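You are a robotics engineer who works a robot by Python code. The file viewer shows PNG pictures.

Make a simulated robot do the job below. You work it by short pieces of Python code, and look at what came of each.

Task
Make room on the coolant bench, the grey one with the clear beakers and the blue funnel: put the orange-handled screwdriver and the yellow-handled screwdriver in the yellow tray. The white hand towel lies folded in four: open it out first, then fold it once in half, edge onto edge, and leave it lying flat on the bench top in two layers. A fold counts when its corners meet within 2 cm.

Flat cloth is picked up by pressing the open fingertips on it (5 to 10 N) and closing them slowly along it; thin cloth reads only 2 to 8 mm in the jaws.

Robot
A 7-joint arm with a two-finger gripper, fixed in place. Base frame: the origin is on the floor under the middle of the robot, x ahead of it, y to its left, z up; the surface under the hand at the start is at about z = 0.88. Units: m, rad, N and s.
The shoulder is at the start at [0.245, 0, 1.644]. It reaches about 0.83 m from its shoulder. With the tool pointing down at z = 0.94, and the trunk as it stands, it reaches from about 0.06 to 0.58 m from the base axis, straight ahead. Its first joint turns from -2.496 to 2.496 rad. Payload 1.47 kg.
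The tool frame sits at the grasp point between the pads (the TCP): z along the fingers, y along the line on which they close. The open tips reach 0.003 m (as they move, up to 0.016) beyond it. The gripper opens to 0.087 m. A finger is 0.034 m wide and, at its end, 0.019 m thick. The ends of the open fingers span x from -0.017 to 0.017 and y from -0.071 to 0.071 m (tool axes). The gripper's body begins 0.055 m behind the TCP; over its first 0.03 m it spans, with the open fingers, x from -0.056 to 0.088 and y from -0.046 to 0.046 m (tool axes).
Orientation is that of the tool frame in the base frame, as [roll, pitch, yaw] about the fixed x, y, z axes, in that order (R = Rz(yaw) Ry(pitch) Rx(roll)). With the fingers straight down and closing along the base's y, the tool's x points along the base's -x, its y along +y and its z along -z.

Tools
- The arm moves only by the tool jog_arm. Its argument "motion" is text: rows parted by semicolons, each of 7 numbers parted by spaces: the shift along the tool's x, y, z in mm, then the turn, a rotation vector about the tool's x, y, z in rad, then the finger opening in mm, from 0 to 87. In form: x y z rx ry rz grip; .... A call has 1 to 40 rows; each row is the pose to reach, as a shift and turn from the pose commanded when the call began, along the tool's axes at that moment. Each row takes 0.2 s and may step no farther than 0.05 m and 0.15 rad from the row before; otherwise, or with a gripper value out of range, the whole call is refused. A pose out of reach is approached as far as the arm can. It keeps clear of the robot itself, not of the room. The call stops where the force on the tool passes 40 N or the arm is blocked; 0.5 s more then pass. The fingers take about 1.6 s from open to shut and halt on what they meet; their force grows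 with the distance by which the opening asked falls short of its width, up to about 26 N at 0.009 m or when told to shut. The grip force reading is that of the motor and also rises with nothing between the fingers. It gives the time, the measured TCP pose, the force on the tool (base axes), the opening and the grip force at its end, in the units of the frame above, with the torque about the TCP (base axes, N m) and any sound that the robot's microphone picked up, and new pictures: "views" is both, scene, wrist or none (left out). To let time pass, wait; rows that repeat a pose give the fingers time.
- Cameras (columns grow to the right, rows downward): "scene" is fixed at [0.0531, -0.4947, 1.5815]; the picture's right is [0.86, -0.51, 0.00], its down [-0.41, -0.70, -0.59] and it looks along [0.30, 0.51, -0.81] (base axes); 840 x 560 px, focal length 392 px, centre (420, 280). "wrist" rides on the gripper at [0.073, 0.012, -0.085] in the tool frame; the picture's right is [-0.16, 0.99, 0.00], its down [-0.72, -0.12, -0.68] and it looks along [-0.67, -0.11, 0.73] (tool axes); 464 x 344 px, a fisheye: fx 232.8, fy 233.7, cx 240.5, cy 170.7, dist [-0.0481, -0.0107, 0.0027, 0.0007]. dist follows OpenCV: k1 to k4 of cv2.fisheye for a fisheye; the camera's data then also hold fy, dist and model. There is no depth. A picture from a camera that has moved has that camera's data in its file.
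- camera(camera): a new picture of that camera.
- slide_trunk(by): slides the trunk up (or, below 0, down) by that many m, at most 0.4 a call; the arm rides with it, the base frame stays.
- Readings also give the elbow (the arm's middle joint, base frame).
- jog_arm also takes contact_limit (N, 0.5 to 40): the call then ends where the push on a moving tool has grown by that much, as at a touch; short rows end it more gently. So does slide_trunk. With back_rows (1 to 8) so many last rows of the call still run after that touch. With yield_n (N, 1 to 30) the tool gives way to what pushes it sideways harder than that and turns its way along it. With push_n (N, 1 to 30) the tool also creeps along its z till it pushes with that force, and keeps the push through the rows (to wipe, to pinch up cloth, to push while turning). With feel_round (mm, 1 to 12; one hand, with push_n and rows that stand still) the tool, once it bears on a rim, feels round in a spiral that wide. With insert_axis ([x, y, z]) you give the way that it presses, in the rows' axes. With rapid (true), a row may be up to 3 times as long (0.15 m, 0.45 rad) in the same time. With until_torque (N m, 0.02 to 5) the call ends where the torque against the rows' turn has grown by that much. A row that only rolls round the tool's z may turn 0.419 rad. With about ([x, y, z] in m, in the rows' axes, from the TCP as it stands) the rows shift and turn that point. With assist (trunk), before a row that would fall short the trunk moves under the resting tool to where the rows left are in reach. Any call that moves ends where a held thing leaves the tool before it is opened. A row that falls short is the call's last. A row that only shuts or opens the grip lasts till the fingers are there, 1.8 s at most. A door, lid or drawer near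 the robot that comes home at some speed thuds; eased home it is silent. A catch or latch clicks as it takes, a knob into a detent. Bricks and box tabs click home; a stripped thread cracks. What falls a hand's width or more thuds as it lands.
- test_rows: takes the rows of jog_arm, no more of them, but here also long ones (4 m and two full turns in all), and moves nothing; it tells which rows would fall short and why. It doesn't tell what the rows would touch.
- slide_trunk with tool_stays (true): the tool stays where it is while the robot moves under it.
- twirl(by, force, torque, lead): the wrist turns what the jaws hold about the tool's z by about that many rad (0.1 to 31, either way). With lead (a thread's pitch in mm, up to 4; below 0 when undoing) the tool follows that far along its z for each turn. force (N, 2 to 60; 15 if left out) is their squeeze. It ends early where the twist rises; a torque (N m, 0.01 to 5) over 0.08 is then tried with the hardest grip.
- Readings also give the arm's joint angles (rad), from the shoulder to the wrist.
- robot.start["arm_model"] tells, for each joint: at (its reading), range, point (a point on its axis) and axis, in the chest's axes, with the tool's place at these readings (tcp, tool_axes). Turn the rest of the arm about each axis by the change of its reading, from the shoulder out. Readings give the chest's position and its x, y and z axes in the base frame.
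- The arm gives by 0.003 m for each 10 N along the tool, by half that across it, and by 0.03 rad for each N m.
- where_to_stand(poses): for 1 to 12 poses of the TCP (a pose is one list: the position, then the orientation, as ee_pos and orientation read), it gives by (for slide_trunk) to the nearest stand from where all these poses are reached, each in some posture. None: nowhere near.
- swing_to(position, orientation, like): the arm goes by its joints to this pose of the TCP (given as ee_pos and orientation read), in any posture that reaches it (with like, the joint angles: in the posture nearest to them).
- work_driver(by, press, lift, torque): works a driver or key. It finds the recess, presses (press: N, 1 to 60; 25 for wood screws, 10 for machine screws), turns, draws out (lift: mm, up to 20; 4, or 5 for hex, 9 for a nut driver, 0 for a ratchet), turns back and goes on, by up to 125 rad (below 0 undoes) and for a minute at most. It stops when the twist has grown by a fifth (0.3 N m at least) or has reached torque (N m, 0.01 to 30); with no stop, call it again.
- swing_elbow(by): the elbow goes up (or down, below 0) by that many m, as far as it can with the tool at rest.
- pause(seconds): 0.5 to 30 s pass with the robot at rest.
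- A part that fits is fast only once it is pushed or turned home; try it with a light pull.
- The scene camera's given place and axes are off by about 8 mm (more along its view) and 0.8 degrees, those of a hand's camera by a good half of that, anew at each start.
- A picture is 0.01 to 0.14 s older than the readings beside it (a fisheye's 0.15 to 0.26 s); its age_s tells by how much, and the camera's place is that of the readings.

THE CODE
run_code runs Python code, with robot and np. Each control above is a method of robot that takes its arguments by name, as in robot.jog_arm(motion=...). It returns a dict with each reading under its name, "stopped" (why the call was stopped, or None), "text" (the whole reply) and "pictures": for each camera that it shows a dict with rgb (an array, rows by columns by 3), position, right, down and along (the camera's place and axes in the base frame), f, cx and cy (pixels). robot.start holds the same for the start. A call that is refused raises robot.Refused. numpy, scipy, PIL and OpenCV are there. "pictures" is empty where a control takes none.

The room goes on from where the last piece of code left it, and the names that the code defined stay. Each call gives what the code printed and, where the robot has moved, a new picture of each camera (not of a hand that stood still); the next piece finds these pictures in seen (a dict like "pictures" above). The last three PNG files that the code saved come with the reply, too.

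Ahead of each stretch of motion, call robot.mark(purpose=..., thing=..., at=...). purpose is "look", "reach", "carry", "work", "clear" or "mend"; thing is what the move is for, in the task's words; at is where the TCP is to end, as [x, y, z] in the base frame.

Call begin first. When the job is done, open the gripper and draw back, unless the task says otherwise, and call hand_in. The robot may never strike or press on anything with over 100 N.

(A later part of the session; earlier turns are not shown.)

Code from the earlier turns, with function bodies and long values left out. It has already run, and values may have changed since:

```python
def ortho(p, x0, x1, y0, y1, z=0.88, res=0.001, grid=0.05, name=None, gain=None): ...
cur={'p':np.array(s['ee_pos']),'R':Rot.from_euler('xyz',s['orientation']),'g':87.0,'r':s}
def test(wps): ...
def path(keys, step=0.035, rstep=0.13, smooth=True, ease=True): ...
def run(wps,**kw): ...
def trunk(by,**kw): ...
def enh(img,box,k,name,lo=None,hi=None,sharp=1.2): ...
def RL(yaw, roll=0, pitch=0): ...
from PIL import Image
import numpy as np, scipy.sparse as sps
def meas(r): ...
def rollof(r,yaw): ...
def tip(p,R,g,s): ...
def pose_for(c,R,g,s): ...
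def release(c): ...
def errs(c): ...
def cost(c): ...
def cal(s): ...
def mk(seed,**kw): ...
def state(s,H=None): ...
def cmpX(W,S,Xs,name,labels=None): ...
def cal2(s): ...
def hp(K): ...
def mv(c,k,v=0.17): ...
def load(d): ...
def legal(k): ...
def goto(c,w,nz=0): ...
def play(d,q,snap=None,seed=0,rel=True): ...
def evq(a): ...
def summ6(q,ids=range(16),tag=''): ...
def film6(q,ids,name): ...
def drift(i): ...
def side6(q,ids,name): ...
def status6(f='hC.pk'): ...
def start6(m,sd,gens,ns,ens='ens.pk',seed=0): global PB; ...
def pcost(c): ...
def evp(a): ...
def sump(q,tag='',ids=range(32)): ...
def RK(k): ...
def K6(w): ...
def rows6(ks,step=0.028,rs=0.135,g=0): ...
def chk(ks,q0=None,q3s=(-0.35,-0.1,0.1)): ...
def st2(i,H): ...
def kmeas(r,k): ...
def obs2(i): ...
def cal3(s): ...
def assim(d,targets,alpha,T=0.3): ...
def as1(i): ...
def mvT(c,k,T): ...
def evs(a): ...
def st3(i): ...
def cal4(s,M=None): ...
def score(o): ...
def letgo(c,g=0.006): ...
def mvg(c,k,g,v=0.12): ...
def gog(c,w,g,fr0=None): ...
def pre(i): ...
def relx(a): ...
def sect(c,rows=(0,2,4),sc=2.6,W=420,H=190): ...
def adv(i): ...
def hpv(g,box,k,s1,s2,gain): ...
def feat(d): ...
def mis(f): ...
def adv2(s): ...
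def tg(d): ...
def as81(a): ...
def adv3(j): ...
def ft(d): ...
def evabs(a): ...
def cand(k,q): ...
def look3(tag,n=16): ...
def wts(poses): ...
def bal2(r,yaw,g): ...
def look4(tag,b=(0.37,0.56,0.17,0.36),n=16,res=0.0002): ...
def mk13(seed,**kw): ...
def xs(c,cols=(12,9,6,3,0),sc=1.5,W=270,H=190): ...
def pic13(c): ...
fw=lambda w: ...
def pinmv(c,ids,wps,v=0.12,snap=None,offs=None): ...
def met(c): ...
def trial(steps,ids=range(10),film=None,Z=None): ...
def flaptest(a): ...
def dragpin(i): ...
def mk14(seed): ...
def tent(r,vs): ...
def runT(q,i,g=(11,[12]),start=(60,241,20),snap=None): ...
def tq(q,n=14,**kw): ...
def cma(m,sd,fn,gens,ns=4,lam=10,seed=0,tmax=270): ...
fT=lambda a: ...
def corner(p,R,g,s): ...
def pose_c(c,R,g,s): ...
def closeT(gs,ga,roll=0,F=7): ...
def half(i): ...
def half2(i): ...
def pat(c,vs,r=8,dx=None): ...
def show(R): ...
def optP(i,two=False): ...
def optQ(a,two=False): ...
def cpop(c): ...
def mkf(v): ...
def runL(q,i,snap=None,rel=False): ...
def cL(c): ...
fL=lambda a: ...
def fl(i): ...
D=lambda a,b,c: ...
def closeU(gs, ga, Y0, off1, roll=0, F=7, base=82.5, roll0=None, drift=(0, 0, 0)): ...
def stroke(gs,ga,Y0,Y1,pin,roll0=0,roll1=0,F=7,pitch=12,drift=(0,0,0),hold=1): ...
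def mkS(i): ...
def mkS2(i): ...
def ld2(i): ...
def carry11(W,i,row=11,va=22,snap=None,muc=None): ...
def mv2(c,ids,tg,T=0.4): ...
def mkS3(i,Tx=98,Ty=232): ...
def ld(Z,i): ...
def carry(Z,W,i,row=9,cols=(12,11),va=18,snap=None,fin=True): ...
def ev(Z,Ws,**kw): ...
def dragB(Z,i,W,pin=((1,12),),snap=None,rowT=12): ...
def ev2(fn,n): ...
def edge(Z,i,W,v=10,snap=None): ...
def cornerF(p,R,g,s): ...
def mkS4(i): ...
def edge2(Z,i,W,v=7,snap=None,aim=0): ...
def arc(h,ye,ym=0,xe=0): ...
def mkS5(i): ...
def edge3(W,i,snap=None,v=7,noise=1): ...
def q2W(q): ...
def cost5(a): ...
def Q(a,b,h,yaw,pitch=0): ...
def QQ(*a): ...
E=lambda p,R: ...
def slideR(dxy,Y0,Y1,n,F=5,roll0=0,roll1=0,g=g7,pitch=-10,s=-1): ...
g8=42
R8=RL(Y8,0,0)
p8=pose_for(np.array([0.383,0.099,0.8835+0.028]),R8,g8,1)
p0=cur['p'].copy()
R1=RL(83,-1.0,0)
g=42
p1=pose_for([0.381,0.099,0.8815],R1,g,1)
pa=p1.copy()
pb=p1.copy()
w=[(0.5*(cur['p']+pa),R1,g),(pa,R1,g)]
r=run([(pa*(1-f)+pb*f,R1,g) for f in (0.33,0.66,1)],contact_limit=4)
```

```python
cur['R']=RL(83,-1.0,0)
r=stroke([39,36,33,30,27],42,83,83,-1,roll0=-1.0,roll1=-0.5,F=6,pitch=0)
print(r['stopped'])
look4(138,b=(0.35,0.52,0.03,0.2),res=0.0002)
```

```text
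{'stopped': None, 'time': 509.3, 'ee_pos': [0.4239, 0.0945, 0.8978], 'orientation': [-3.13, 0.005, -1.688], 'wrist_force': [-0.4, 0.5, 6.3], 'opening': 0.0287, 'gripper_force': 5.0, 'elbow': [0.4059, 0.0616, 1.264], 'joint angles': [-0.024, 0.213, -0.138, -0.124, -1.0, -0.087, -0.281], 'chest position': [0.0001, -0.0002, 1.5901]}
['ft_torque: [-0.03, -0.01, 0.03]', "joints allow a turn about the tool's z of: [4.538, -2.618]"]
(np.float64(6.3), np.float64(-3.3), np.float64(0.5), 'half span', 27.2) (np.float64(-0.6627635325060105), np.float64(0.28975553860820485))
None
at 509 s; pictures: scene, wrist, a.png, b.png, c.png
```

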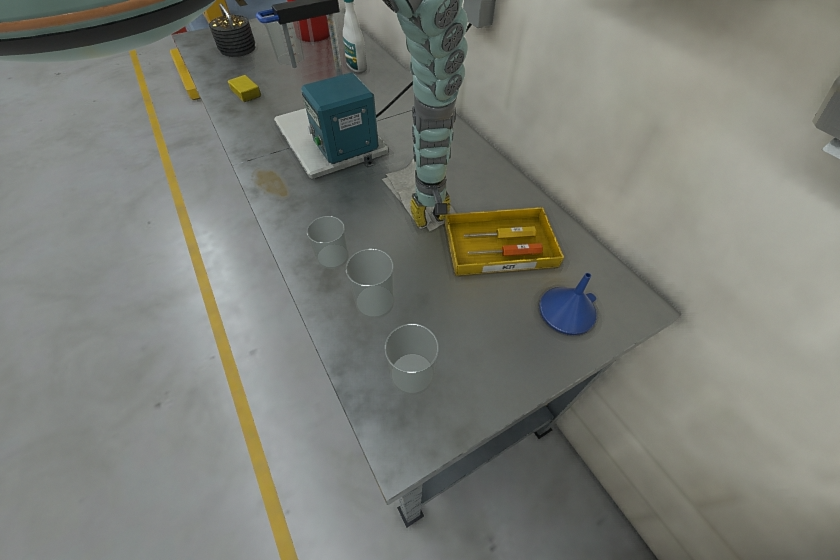

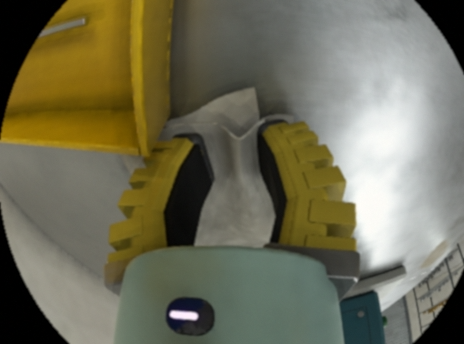

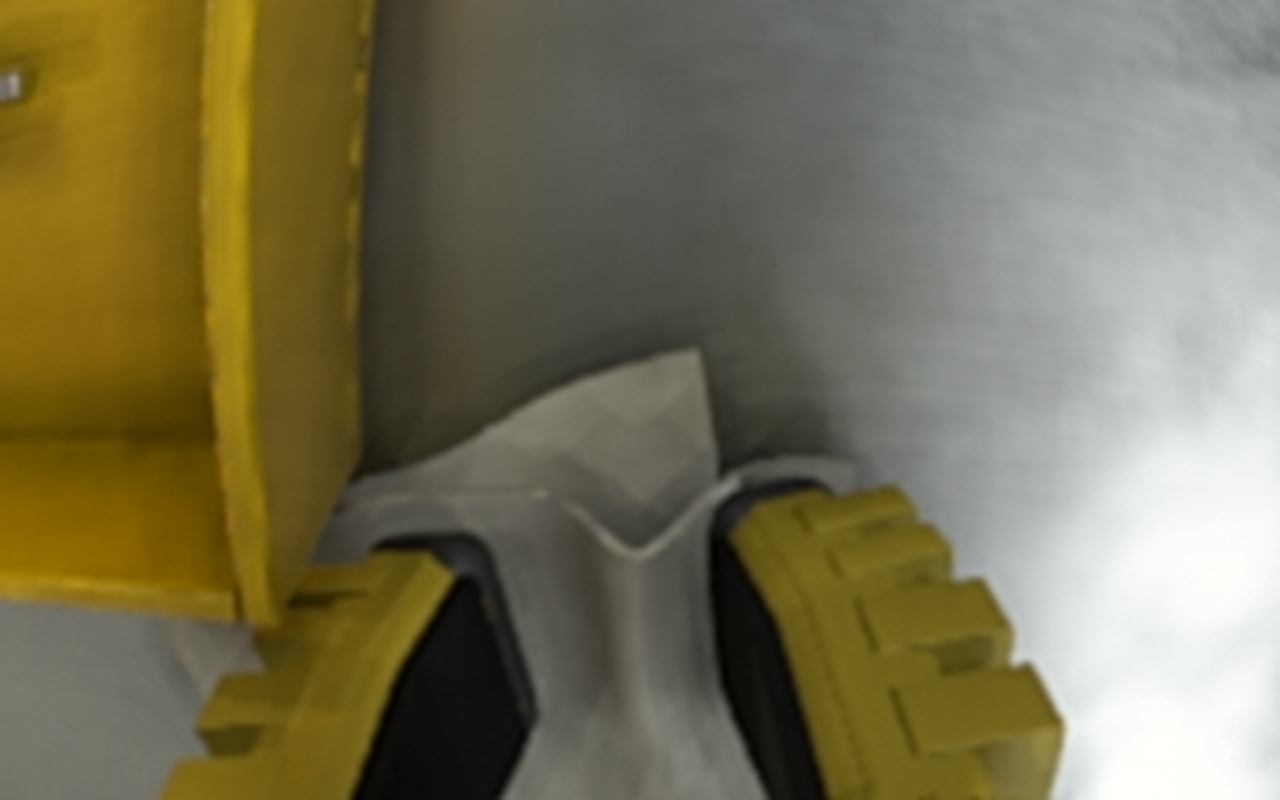

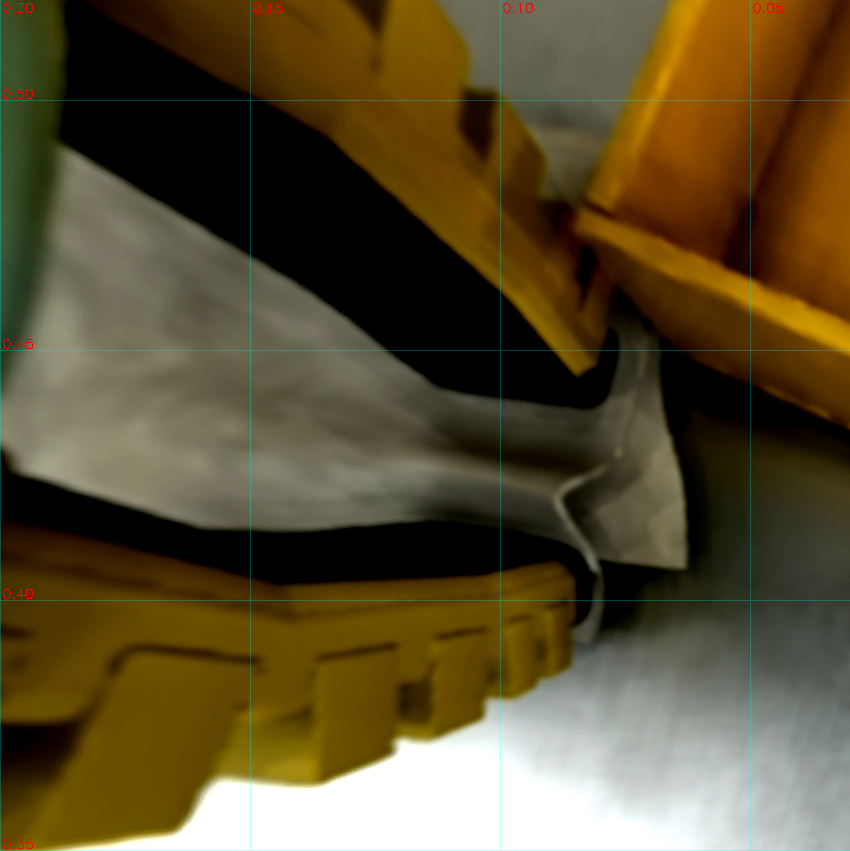

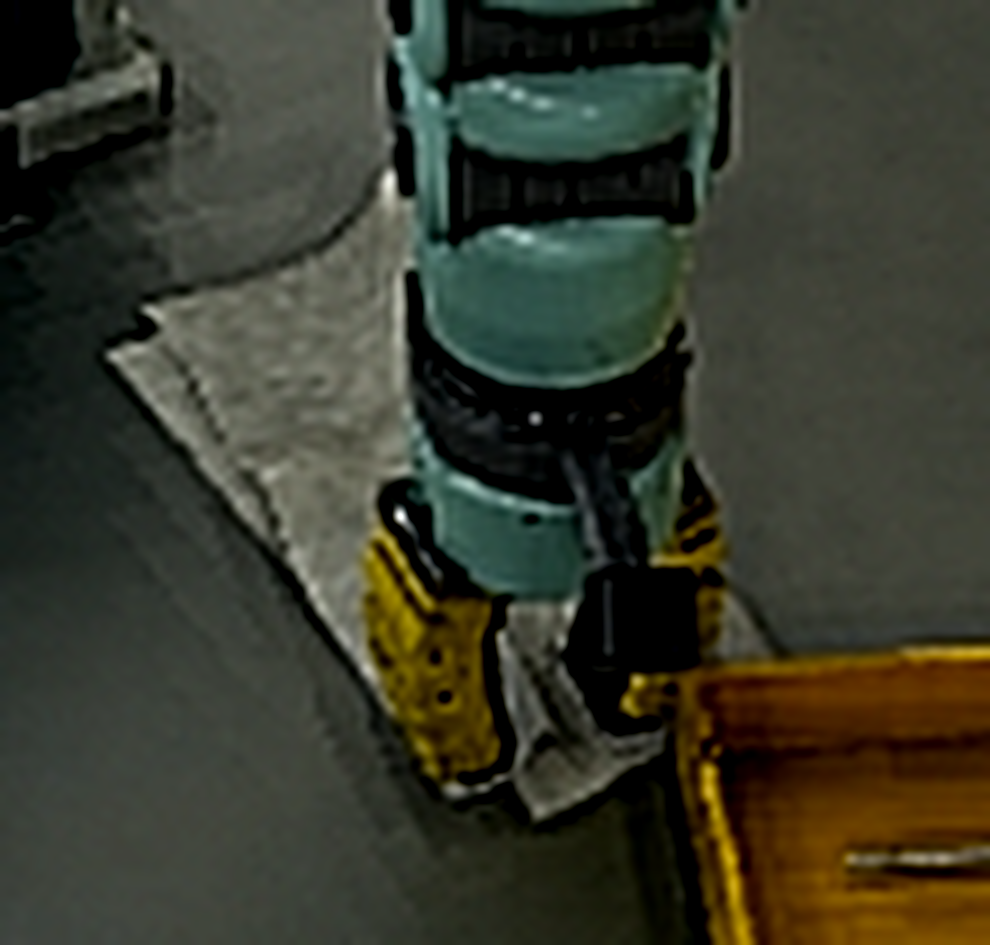

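```python
robot.mark(purpose='work',thing='white hand towel',at=[0.43,0.087,0.903])
cp=np.array([0.412,0.066,0.8825]);cm=np.array([0.448,0.085,0.884])
d=cm-cp;Y=90+np.degrees(np.arctan2(d[1],d[0]));g=(np.hypot(d[0],d[1])*1000-26.5)/1.03;print(Y,g)
R1=RL(Y,-3.0,15);p1=pose_c(cp,R1,g,1);print(p1,corner(p1,R1,g,-1))
p0=cur['p'].copy()
wl=[(p0+[0.001,0,0.004],cur['R'],30.5),(p0+[0.001,0,0.012],cur['R'],31)]
ph=p1+[0,0,0.016]
save=dict(cur);cur['p'],cur['R'],cur['g']=wl[-1]
w=wl+path([(p0+[0.002,-0.002,0.024],RL(92,-1,4),30),(ph+[0,0,0.004],R1,20),(ph,R1,g)],rstep=0.12);cur.update(save)
Re=RL(99.6,-2,15);pe=pose_c(cp,Re,44,1)
t=test(w+[(p1-[0,0,0.003],R1,g),(pe-[0,0,0.003],Re,44)]);print(len(w),t)
if t.startswith('every'):
    r=run(w);print(r['stopped'],r['wrist_force'])
    look4(139,b=(0.35,0.52,0.03,0.2),res=0.0002)
```

```text
117.82409638425324 13.792490169024532
[0.42336249 0.0857366  0.90387137] [0.44795066 0.08497396 0.8846304 ]
9 every row is in reach
{'stopped': None, 'time': 511.6, 'ee_pos': [0.4208, 0.0859, 0.9206], 'orientation': [-3.09, 0.264, -1.071], 'wrist_force': [0.6, 0.1, 0.3], 'opening': 0.0157, 'gripper_force': 5.5, 'elbow': [0.4368, 0.0122, 1.2826], 'joint angles': [0.159, 0.267, -0.099, -0.201, -2.238, 0.051, 0.162], 'chest position': [-0.0, -0.0003, 1.59]}
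['ft_torque: [-0.02, 0.0, -0.01]', "joints allow a turn about the tool's z of: [3.142, -3.665]"]
None [0.6, 0.1, 0.3]
at 512 s; pictures: scene, wrist, a.png, b.png, c.png
```

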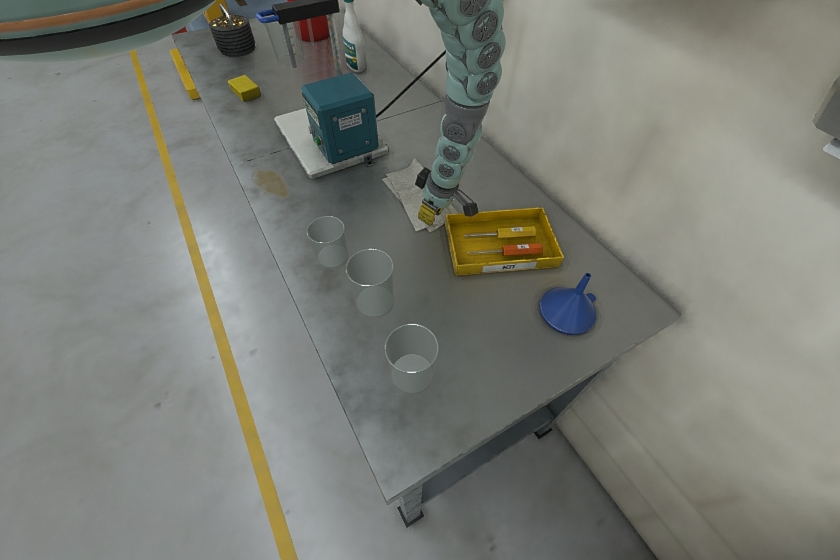

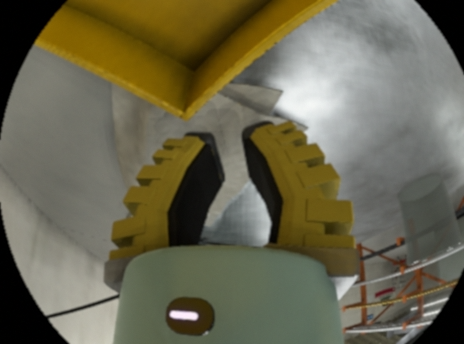

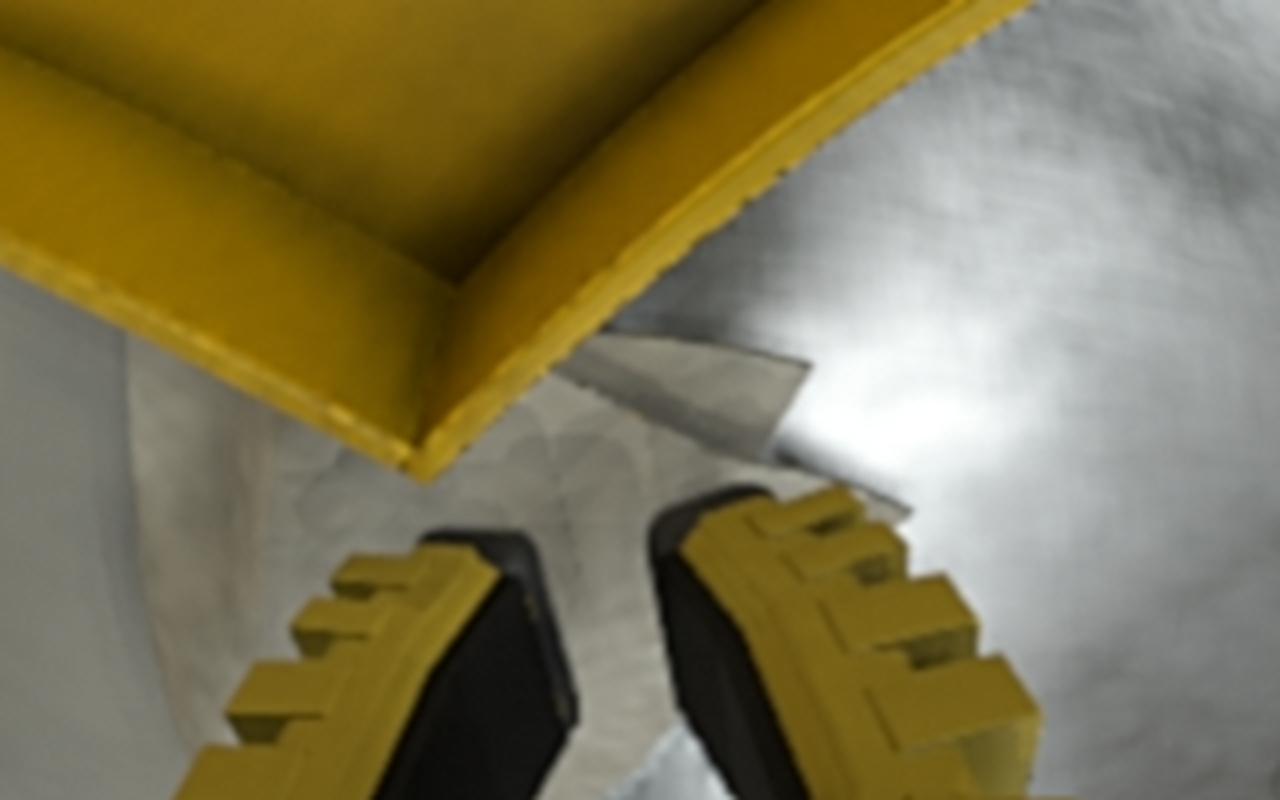

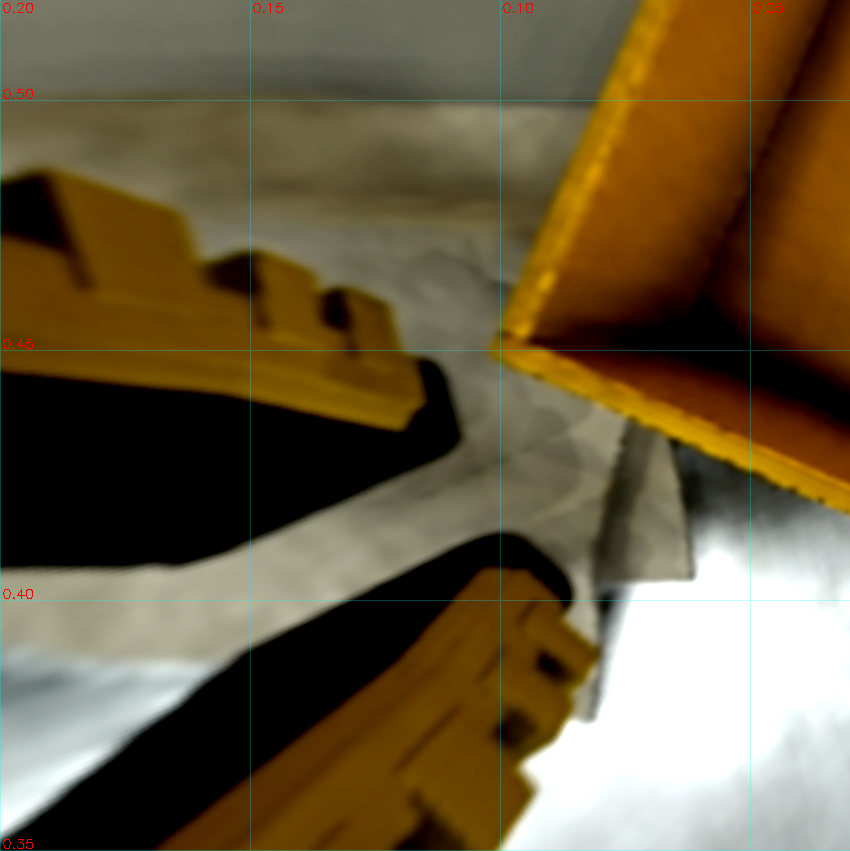

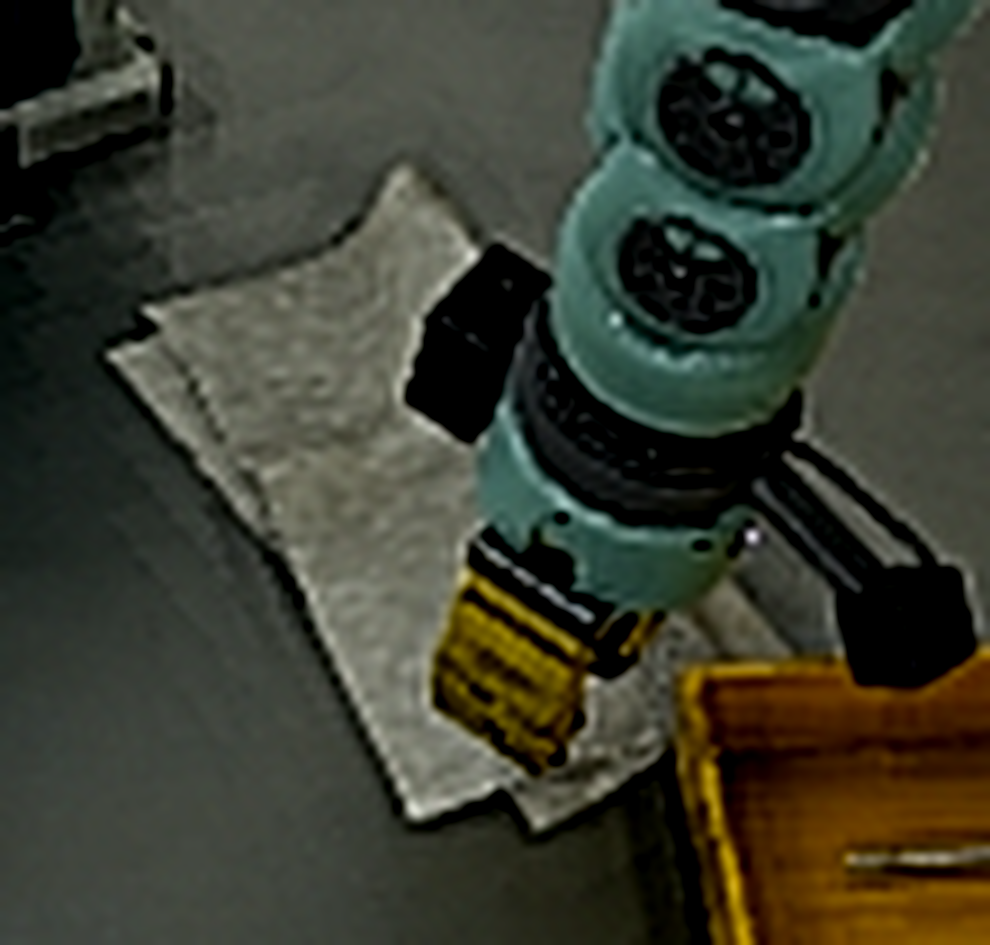

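```python
p1=pose_c(np.array([0.4115,0.0645,0.8825]),R1,g,1)
pa=p1+[0,0,0.009];pb=p1-[0,0,0.005]
r=run([(pa*(1-f)+pb*f,R1,g) for f in (0,0.25,0.5,0.75,1)],contact_limit=4)
print(r['ee_pos'],bal2(r,Y,g),rollof(r,Y));pm,Rm=meas(r);print(corner(pm,Rm,g,1),corner(pm,Rm,g,-1))
look4(140,b=(0.35,0.52,0.03,0.2),res=0.0002)
```

```text
{'stopped': "stopped in row 5: the force on the tool changed by as much as was asked; the commanded pose now lies on the row's line, as far along as the tool got", 'time': 513.7, 'ee_pos': [0.4215, 0.0838, 0.8996], 'orientation': [-3.089, 0.263, -1.072], 'wrist_force': [-0.6, 0.5, 2.3], 'opening': 0.0157, 'gripper_force': 4.8, 'elbow': [0.4176, 0.0222, 1.26], 'joint angles': [-0.129, 0.218, -0.002, -0.12, -2.257, 0.113, 0.349], 'chest position': [-0.0, -0.0003, 1.59]}
['ft_torque: [-0.04, 0.01, 0.0]', "joints allow a turn about the tool's z of: [2.618, -3.665]", "stopped in row 5: the force on the tool changed by as much as was asked; the commanded pose now lies on the row's line, as far along as the tool got"]
[0.4215, 0.0838, 0.8996] (np.float64(2.3), np.float64(9.8), np.float64(0.3), 'half span', np.float64(20.4)) (np.float64(-2.815724672851591), np.float64(14.913466529260626))
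[0.4100838  0.06408181 0.87824027] [0.44604707 0.08303895 0.88030655]
at 514 s; pictures: scene, wrist, a.png, b.png, c.png
```

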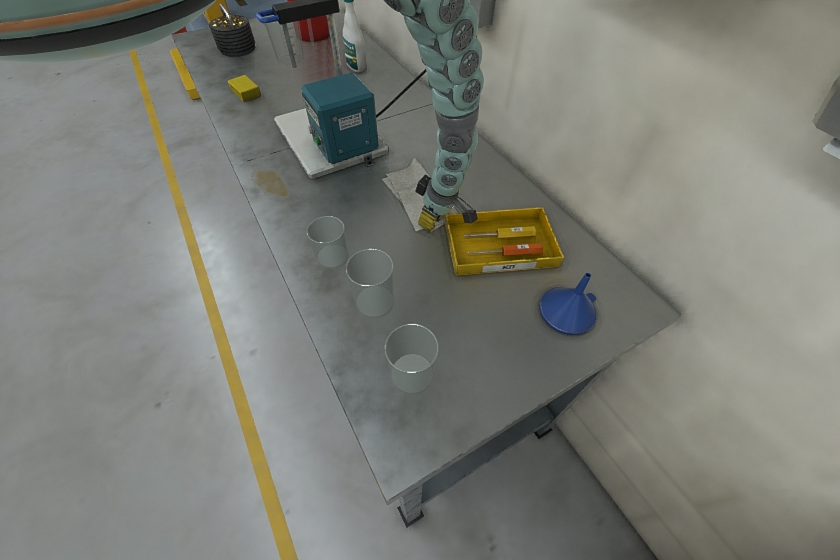

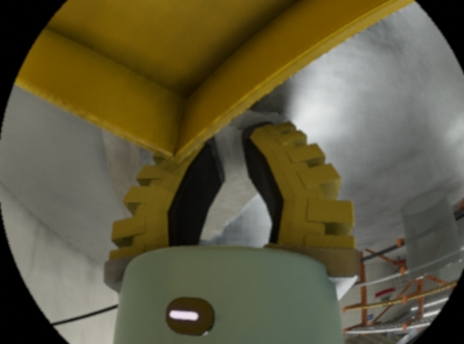

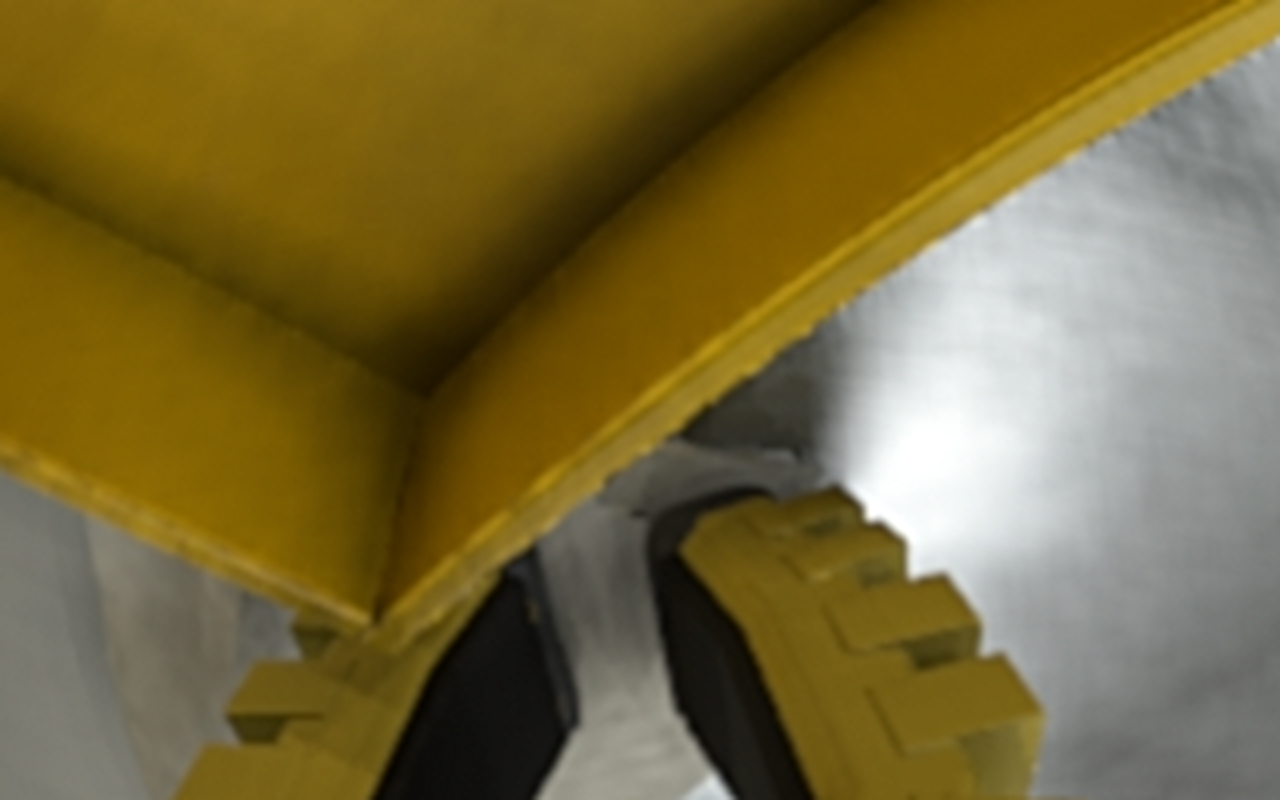

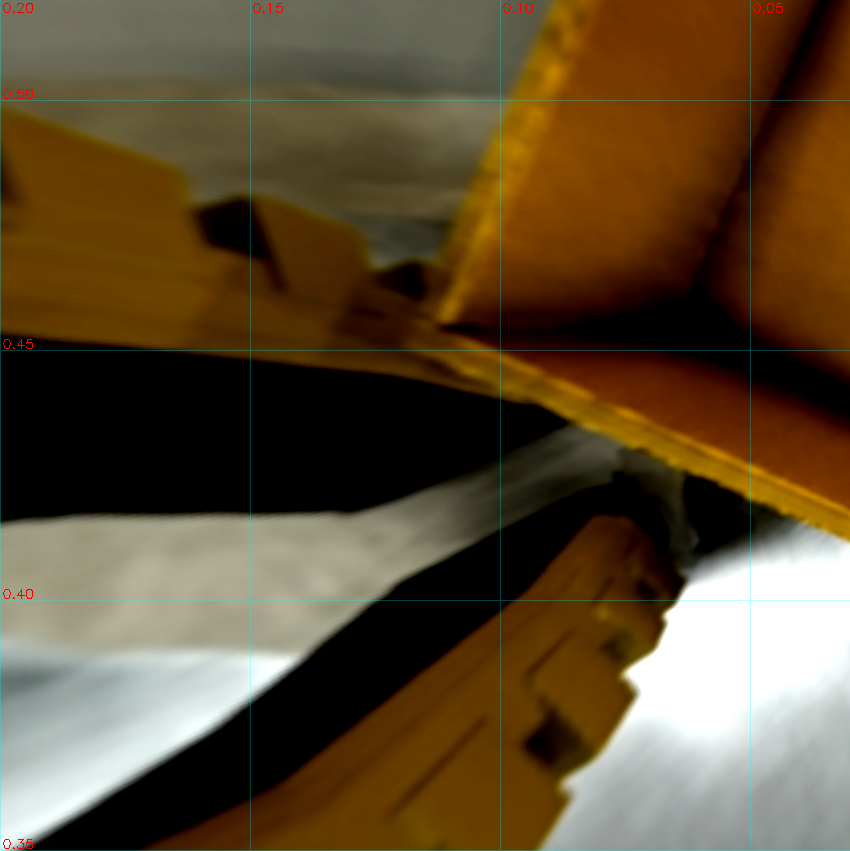

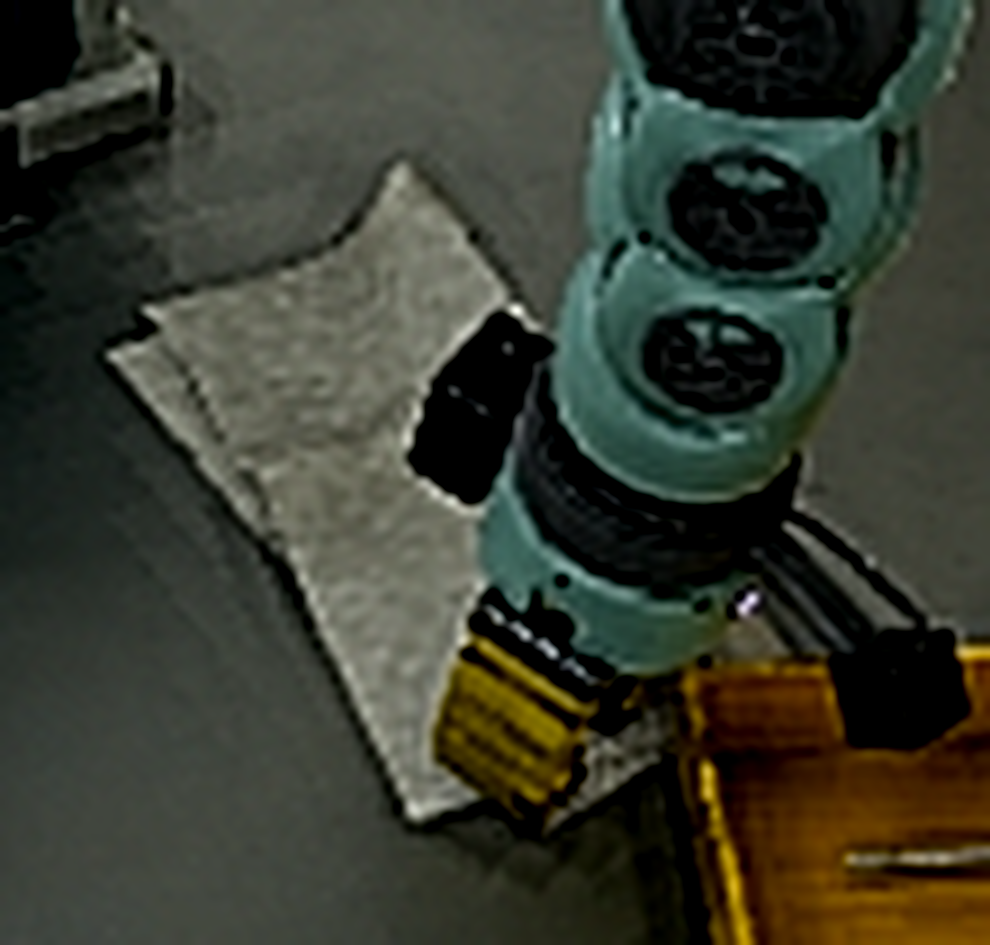

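```python
cur['R']=R1
r=stroke([g,17,20,23,26,29,31],g,Y,106,1,roll0=-3.0,roll1=-2.2,F=6.5,pitch=15)
pm,Rm=meas(r);print(corner(pm,Rm,31,1),corner(pm,Rm,31,-1))
look4(141,b=(0.35,0.54,0.03,0.22),res=0.0002)
```

```text
{'stopped': None, 'time': 516.2, 'ee_pos': [0.436, 0.0864, 0.9001], 'orientation': [-3.103, 0.255, -1.279], 'wrist_force': [0.1, 0.6, 8.7], 'opening': 0.0331, 'gripper_force': 5.3, 'elbow': [0.4171, 0.0259, 1.2629], 'joint angles': [-0.178, 0.213, 0.014, -0.108, -2.187, 0.115, 0.522], 'chest position': [0.0002, -0.0002, 1.59]}
['ft_torque: [-0.05, 0.11, 0.03]', "joints allow a turn about the tool's z of: [2.443, -3.84]"]
(np.float64(8.7), np.float64(14.2), np.float64(-0.3), 'half span', 29.2) (np.float64(-2.0293248761447003), np.float64(14.46842855891915))
[0.41212826 0.06651752 0.87941012] [0.46821026 0.08276912 0.88159162]
at 516 s; pictures: scene, wrist, a.png, b.png, c.png
```

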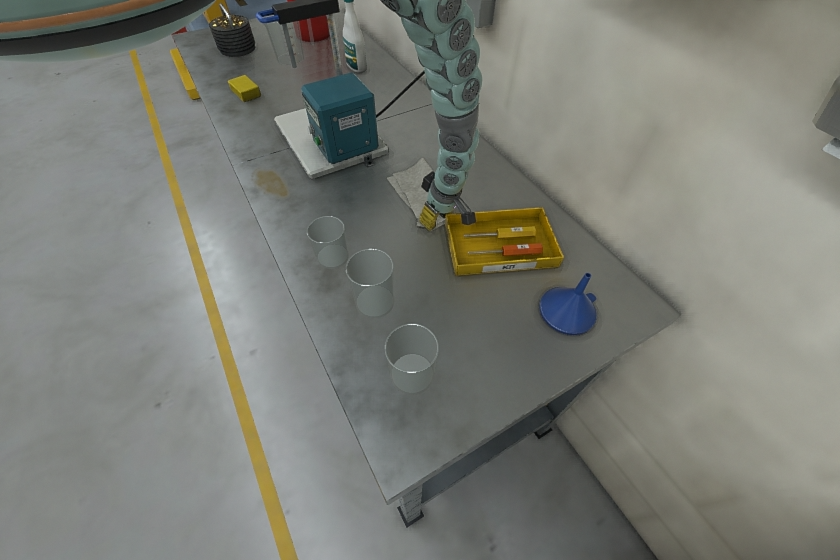

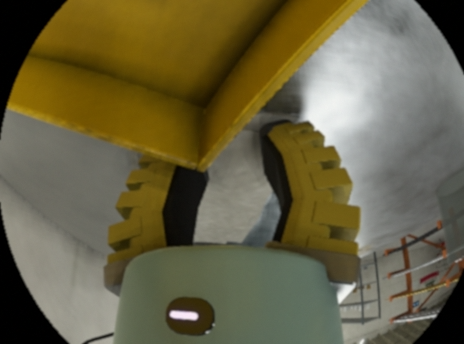

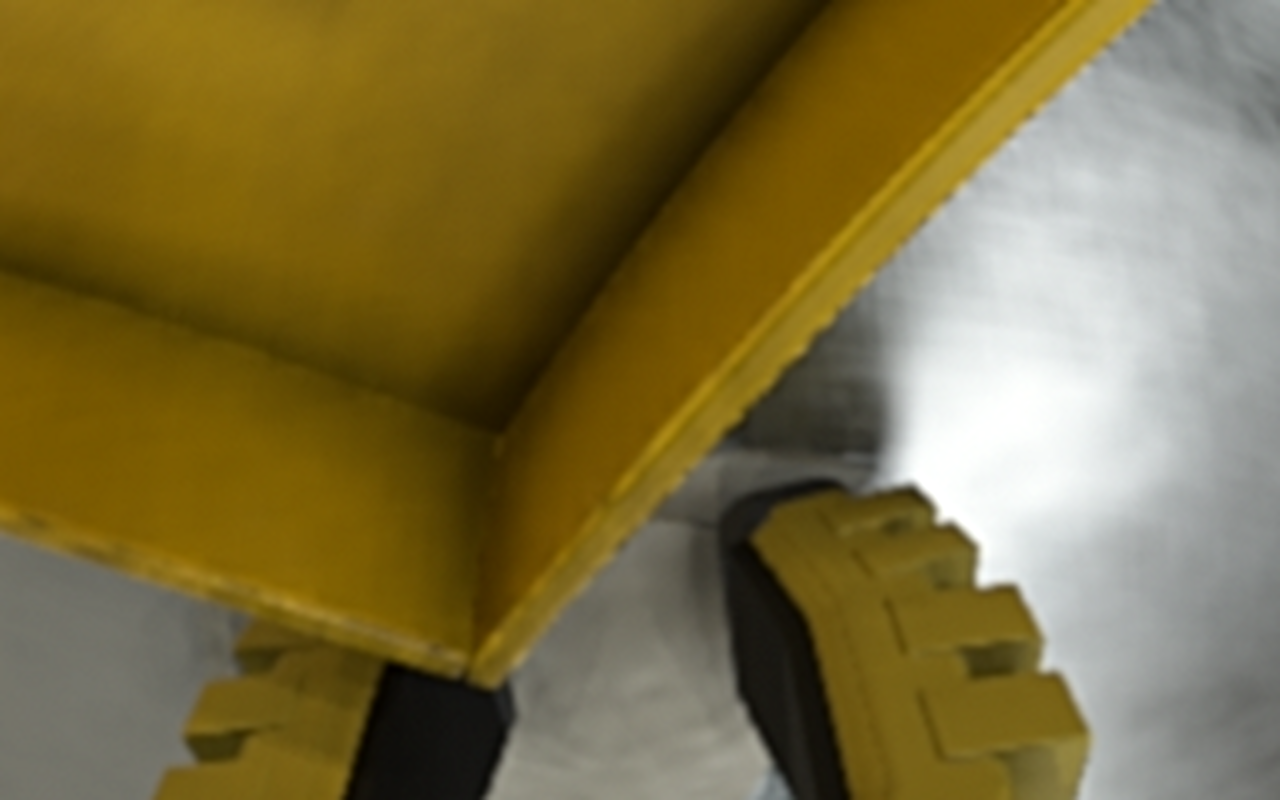

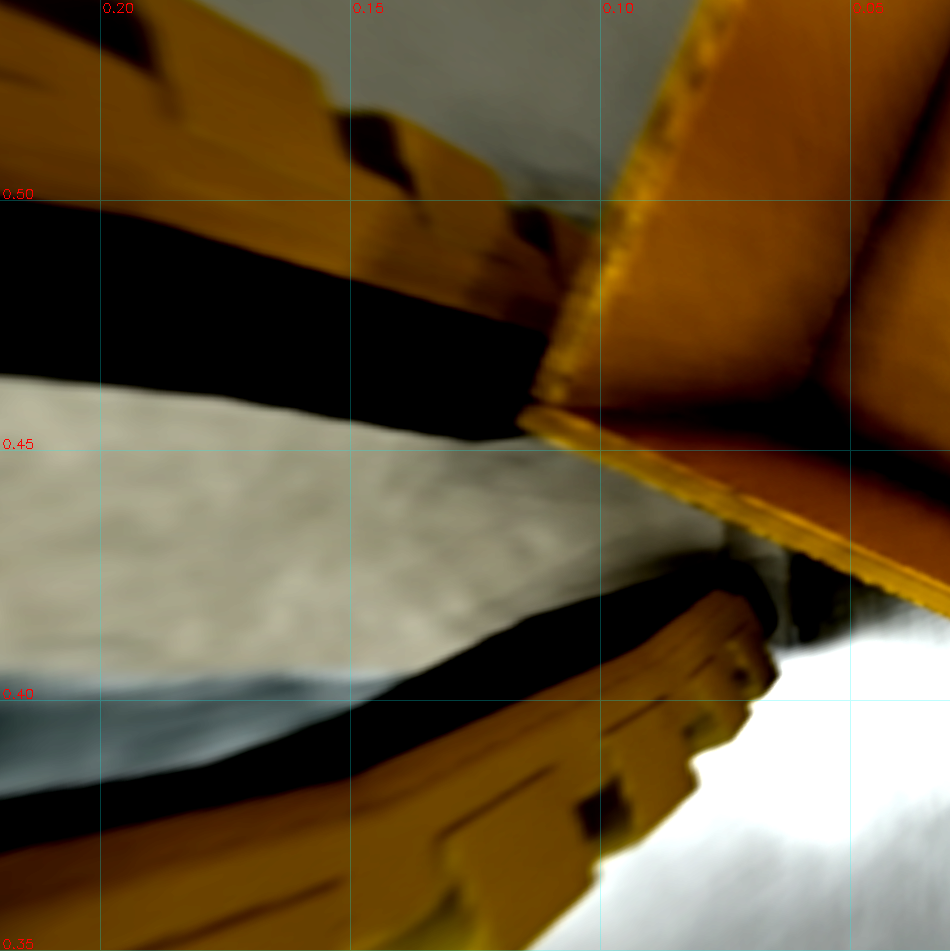

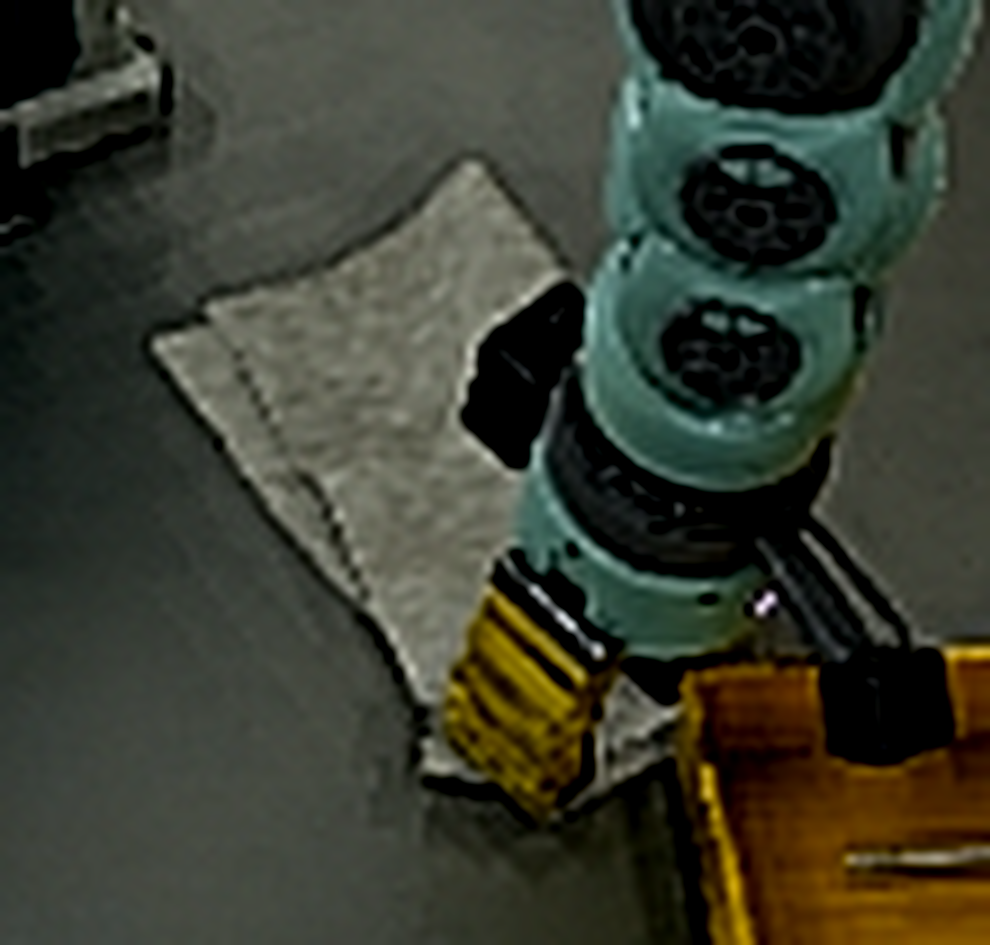

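```python
A=ortho(S140,0.34,0.60,0.02,0.34,z=0.885,res=0.0004,gain=(30,170));B=ortho(S141,0.34,0.60,0.02,0.34,z=0.885,res=0.0004,gain=(30,170))
Image.fromarray(np.vstack([A,B])).save('a.png')
enh(W141['rgb'],(120,80,400,280),4,'b.png',sharp=0.8)
enh(S141['rgb'],(405,200,460,240),18,'c.png',lo=40,hi=220,sharp=0.8)
```

```text
at 516 s; pictures: a.png, b.png, c.png
```

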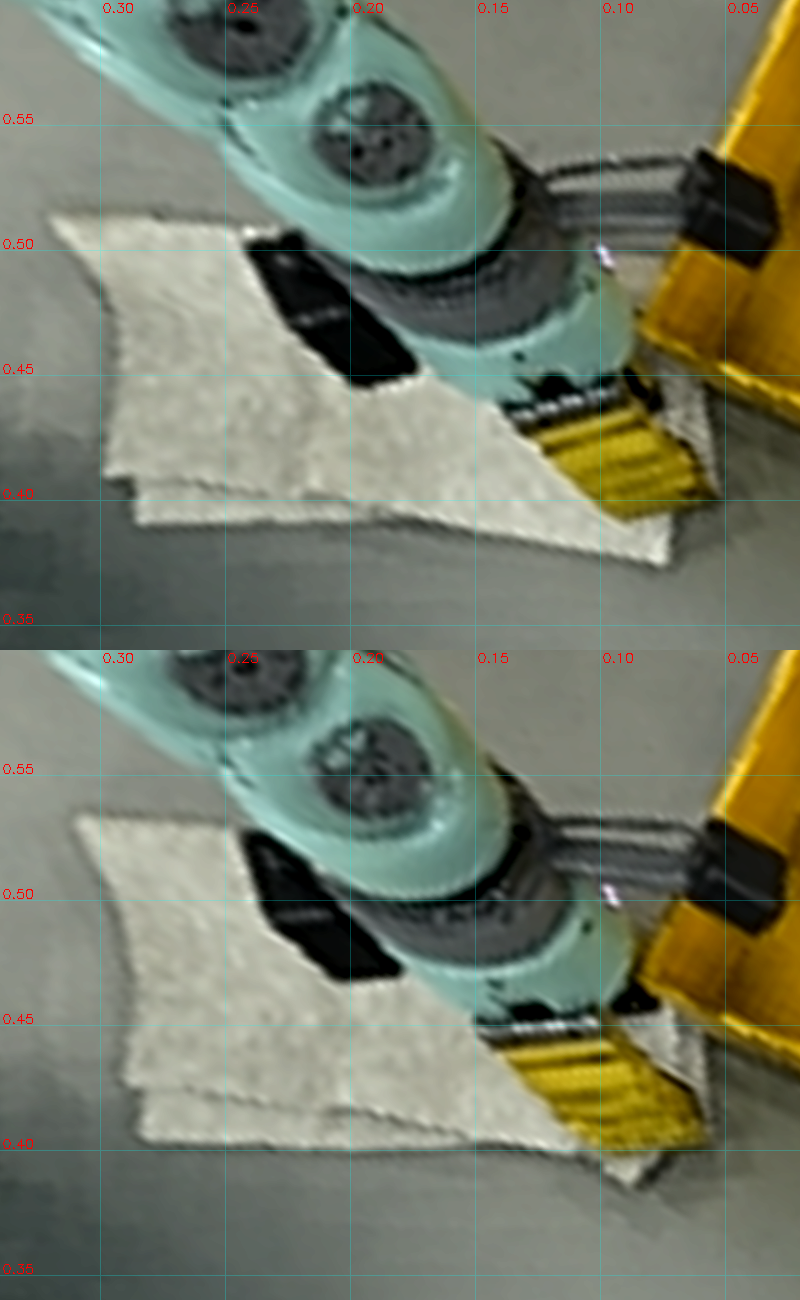

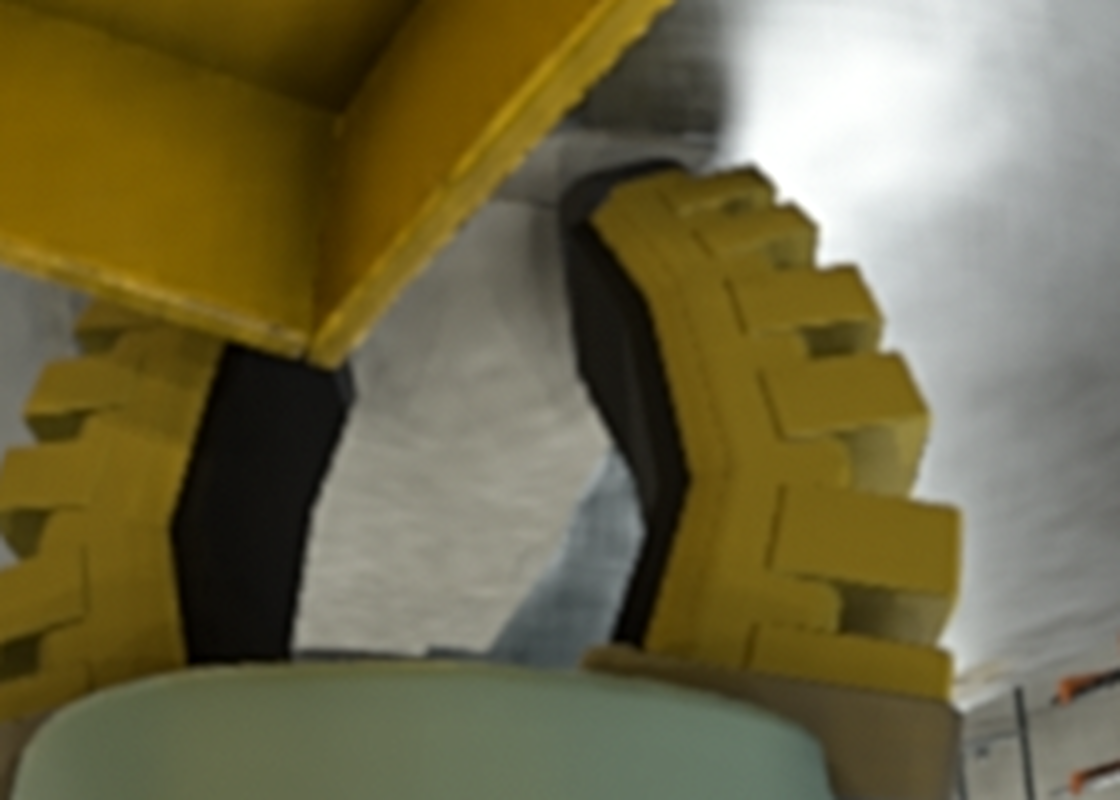

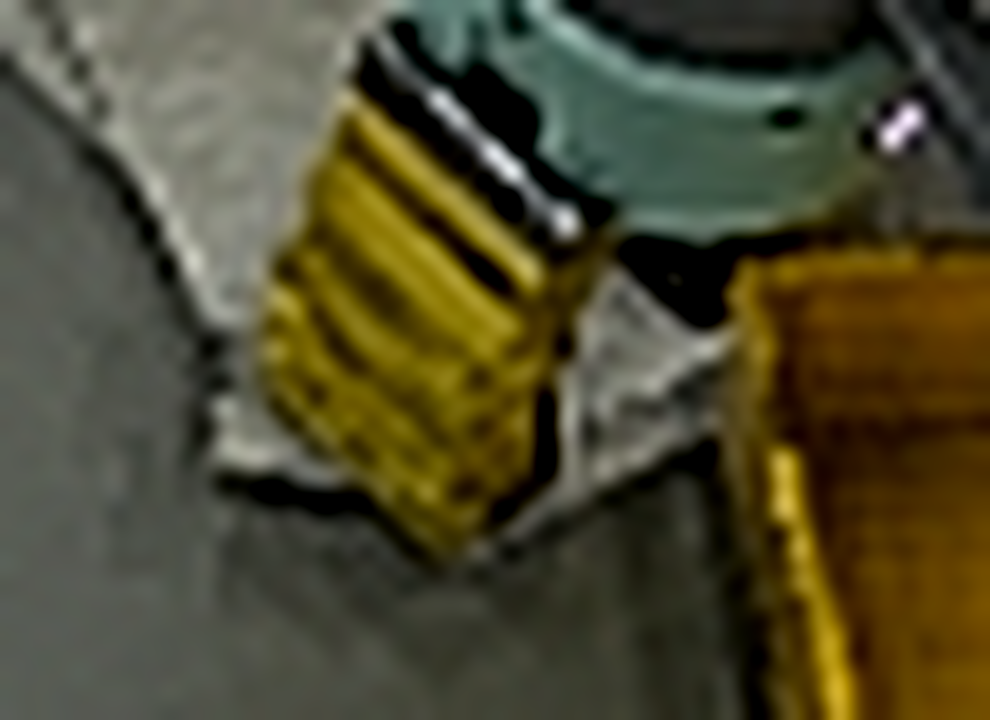

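```python
def rock(Y,pitch,g,roll0,roll1,keep,F=5,n=2,hold=1,g1=None):
    c=tip(cur['p'],RL(Y,roll0,pitch),g,keep);w=[]
    for k in list(range(1,n+1))+[n]*hold:
        Rk=RL(Y,roll0+(roll1-roll0)*k/n,pitch);w.append((pose_for(c,Rk,g,keep),Rk,g))
    r=run(w,push_n=F);print(bal2(r,Y,g),rollof(r,Y));return r
cur['R']=RL(106,-2.2,15)
r=rock(106,15,31,-2.2,4.0,-1,F=5,n=3)
look4(142,b=(0.35,0.54,0.03,0.22),res=0.0002)
enh(S142['rgb'],(385,175,470,240),12,'c.png',lo=40,hi=220,sharp=0.8)
```

```text
{'stopped': None, 'time': 517.2, 'ee_pos': [0.4382, 0.087, 0.902], 'orientation': [3.077, 0.262, -1.302], 'wrist_force': [-1.0, 2.2, 6.4], 'opening': 0.0328, 'gripper_force': 4.4, 'elbow': [0.4029, 0.0296, 1.2549], 'joint angles': [-0.421, 0.168, 0.087, -0.012, -2.407, 0.215, 0.99], 'chest position': [-0.0009, -0.0011, 1.5889]}
['ft_torque: [0.05, -0.13, 0.01]', 'out of reach, approached as far as the arm can: row 3 (row 3: the arm is stretched; short by 0.0 m and 0.0 rad)', "joints allow a turn about the tool's z of: [0.698, -0.349]"]
(np.float64(6.4), np.float64(-22.6), np.float64(0.4), 'half span', 29.2) (np.float64(3.5432618871784785), np.float64(14.847254046162615))
at 517 s; pictures: scene, wrist, a.png, b.png, c.png
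```

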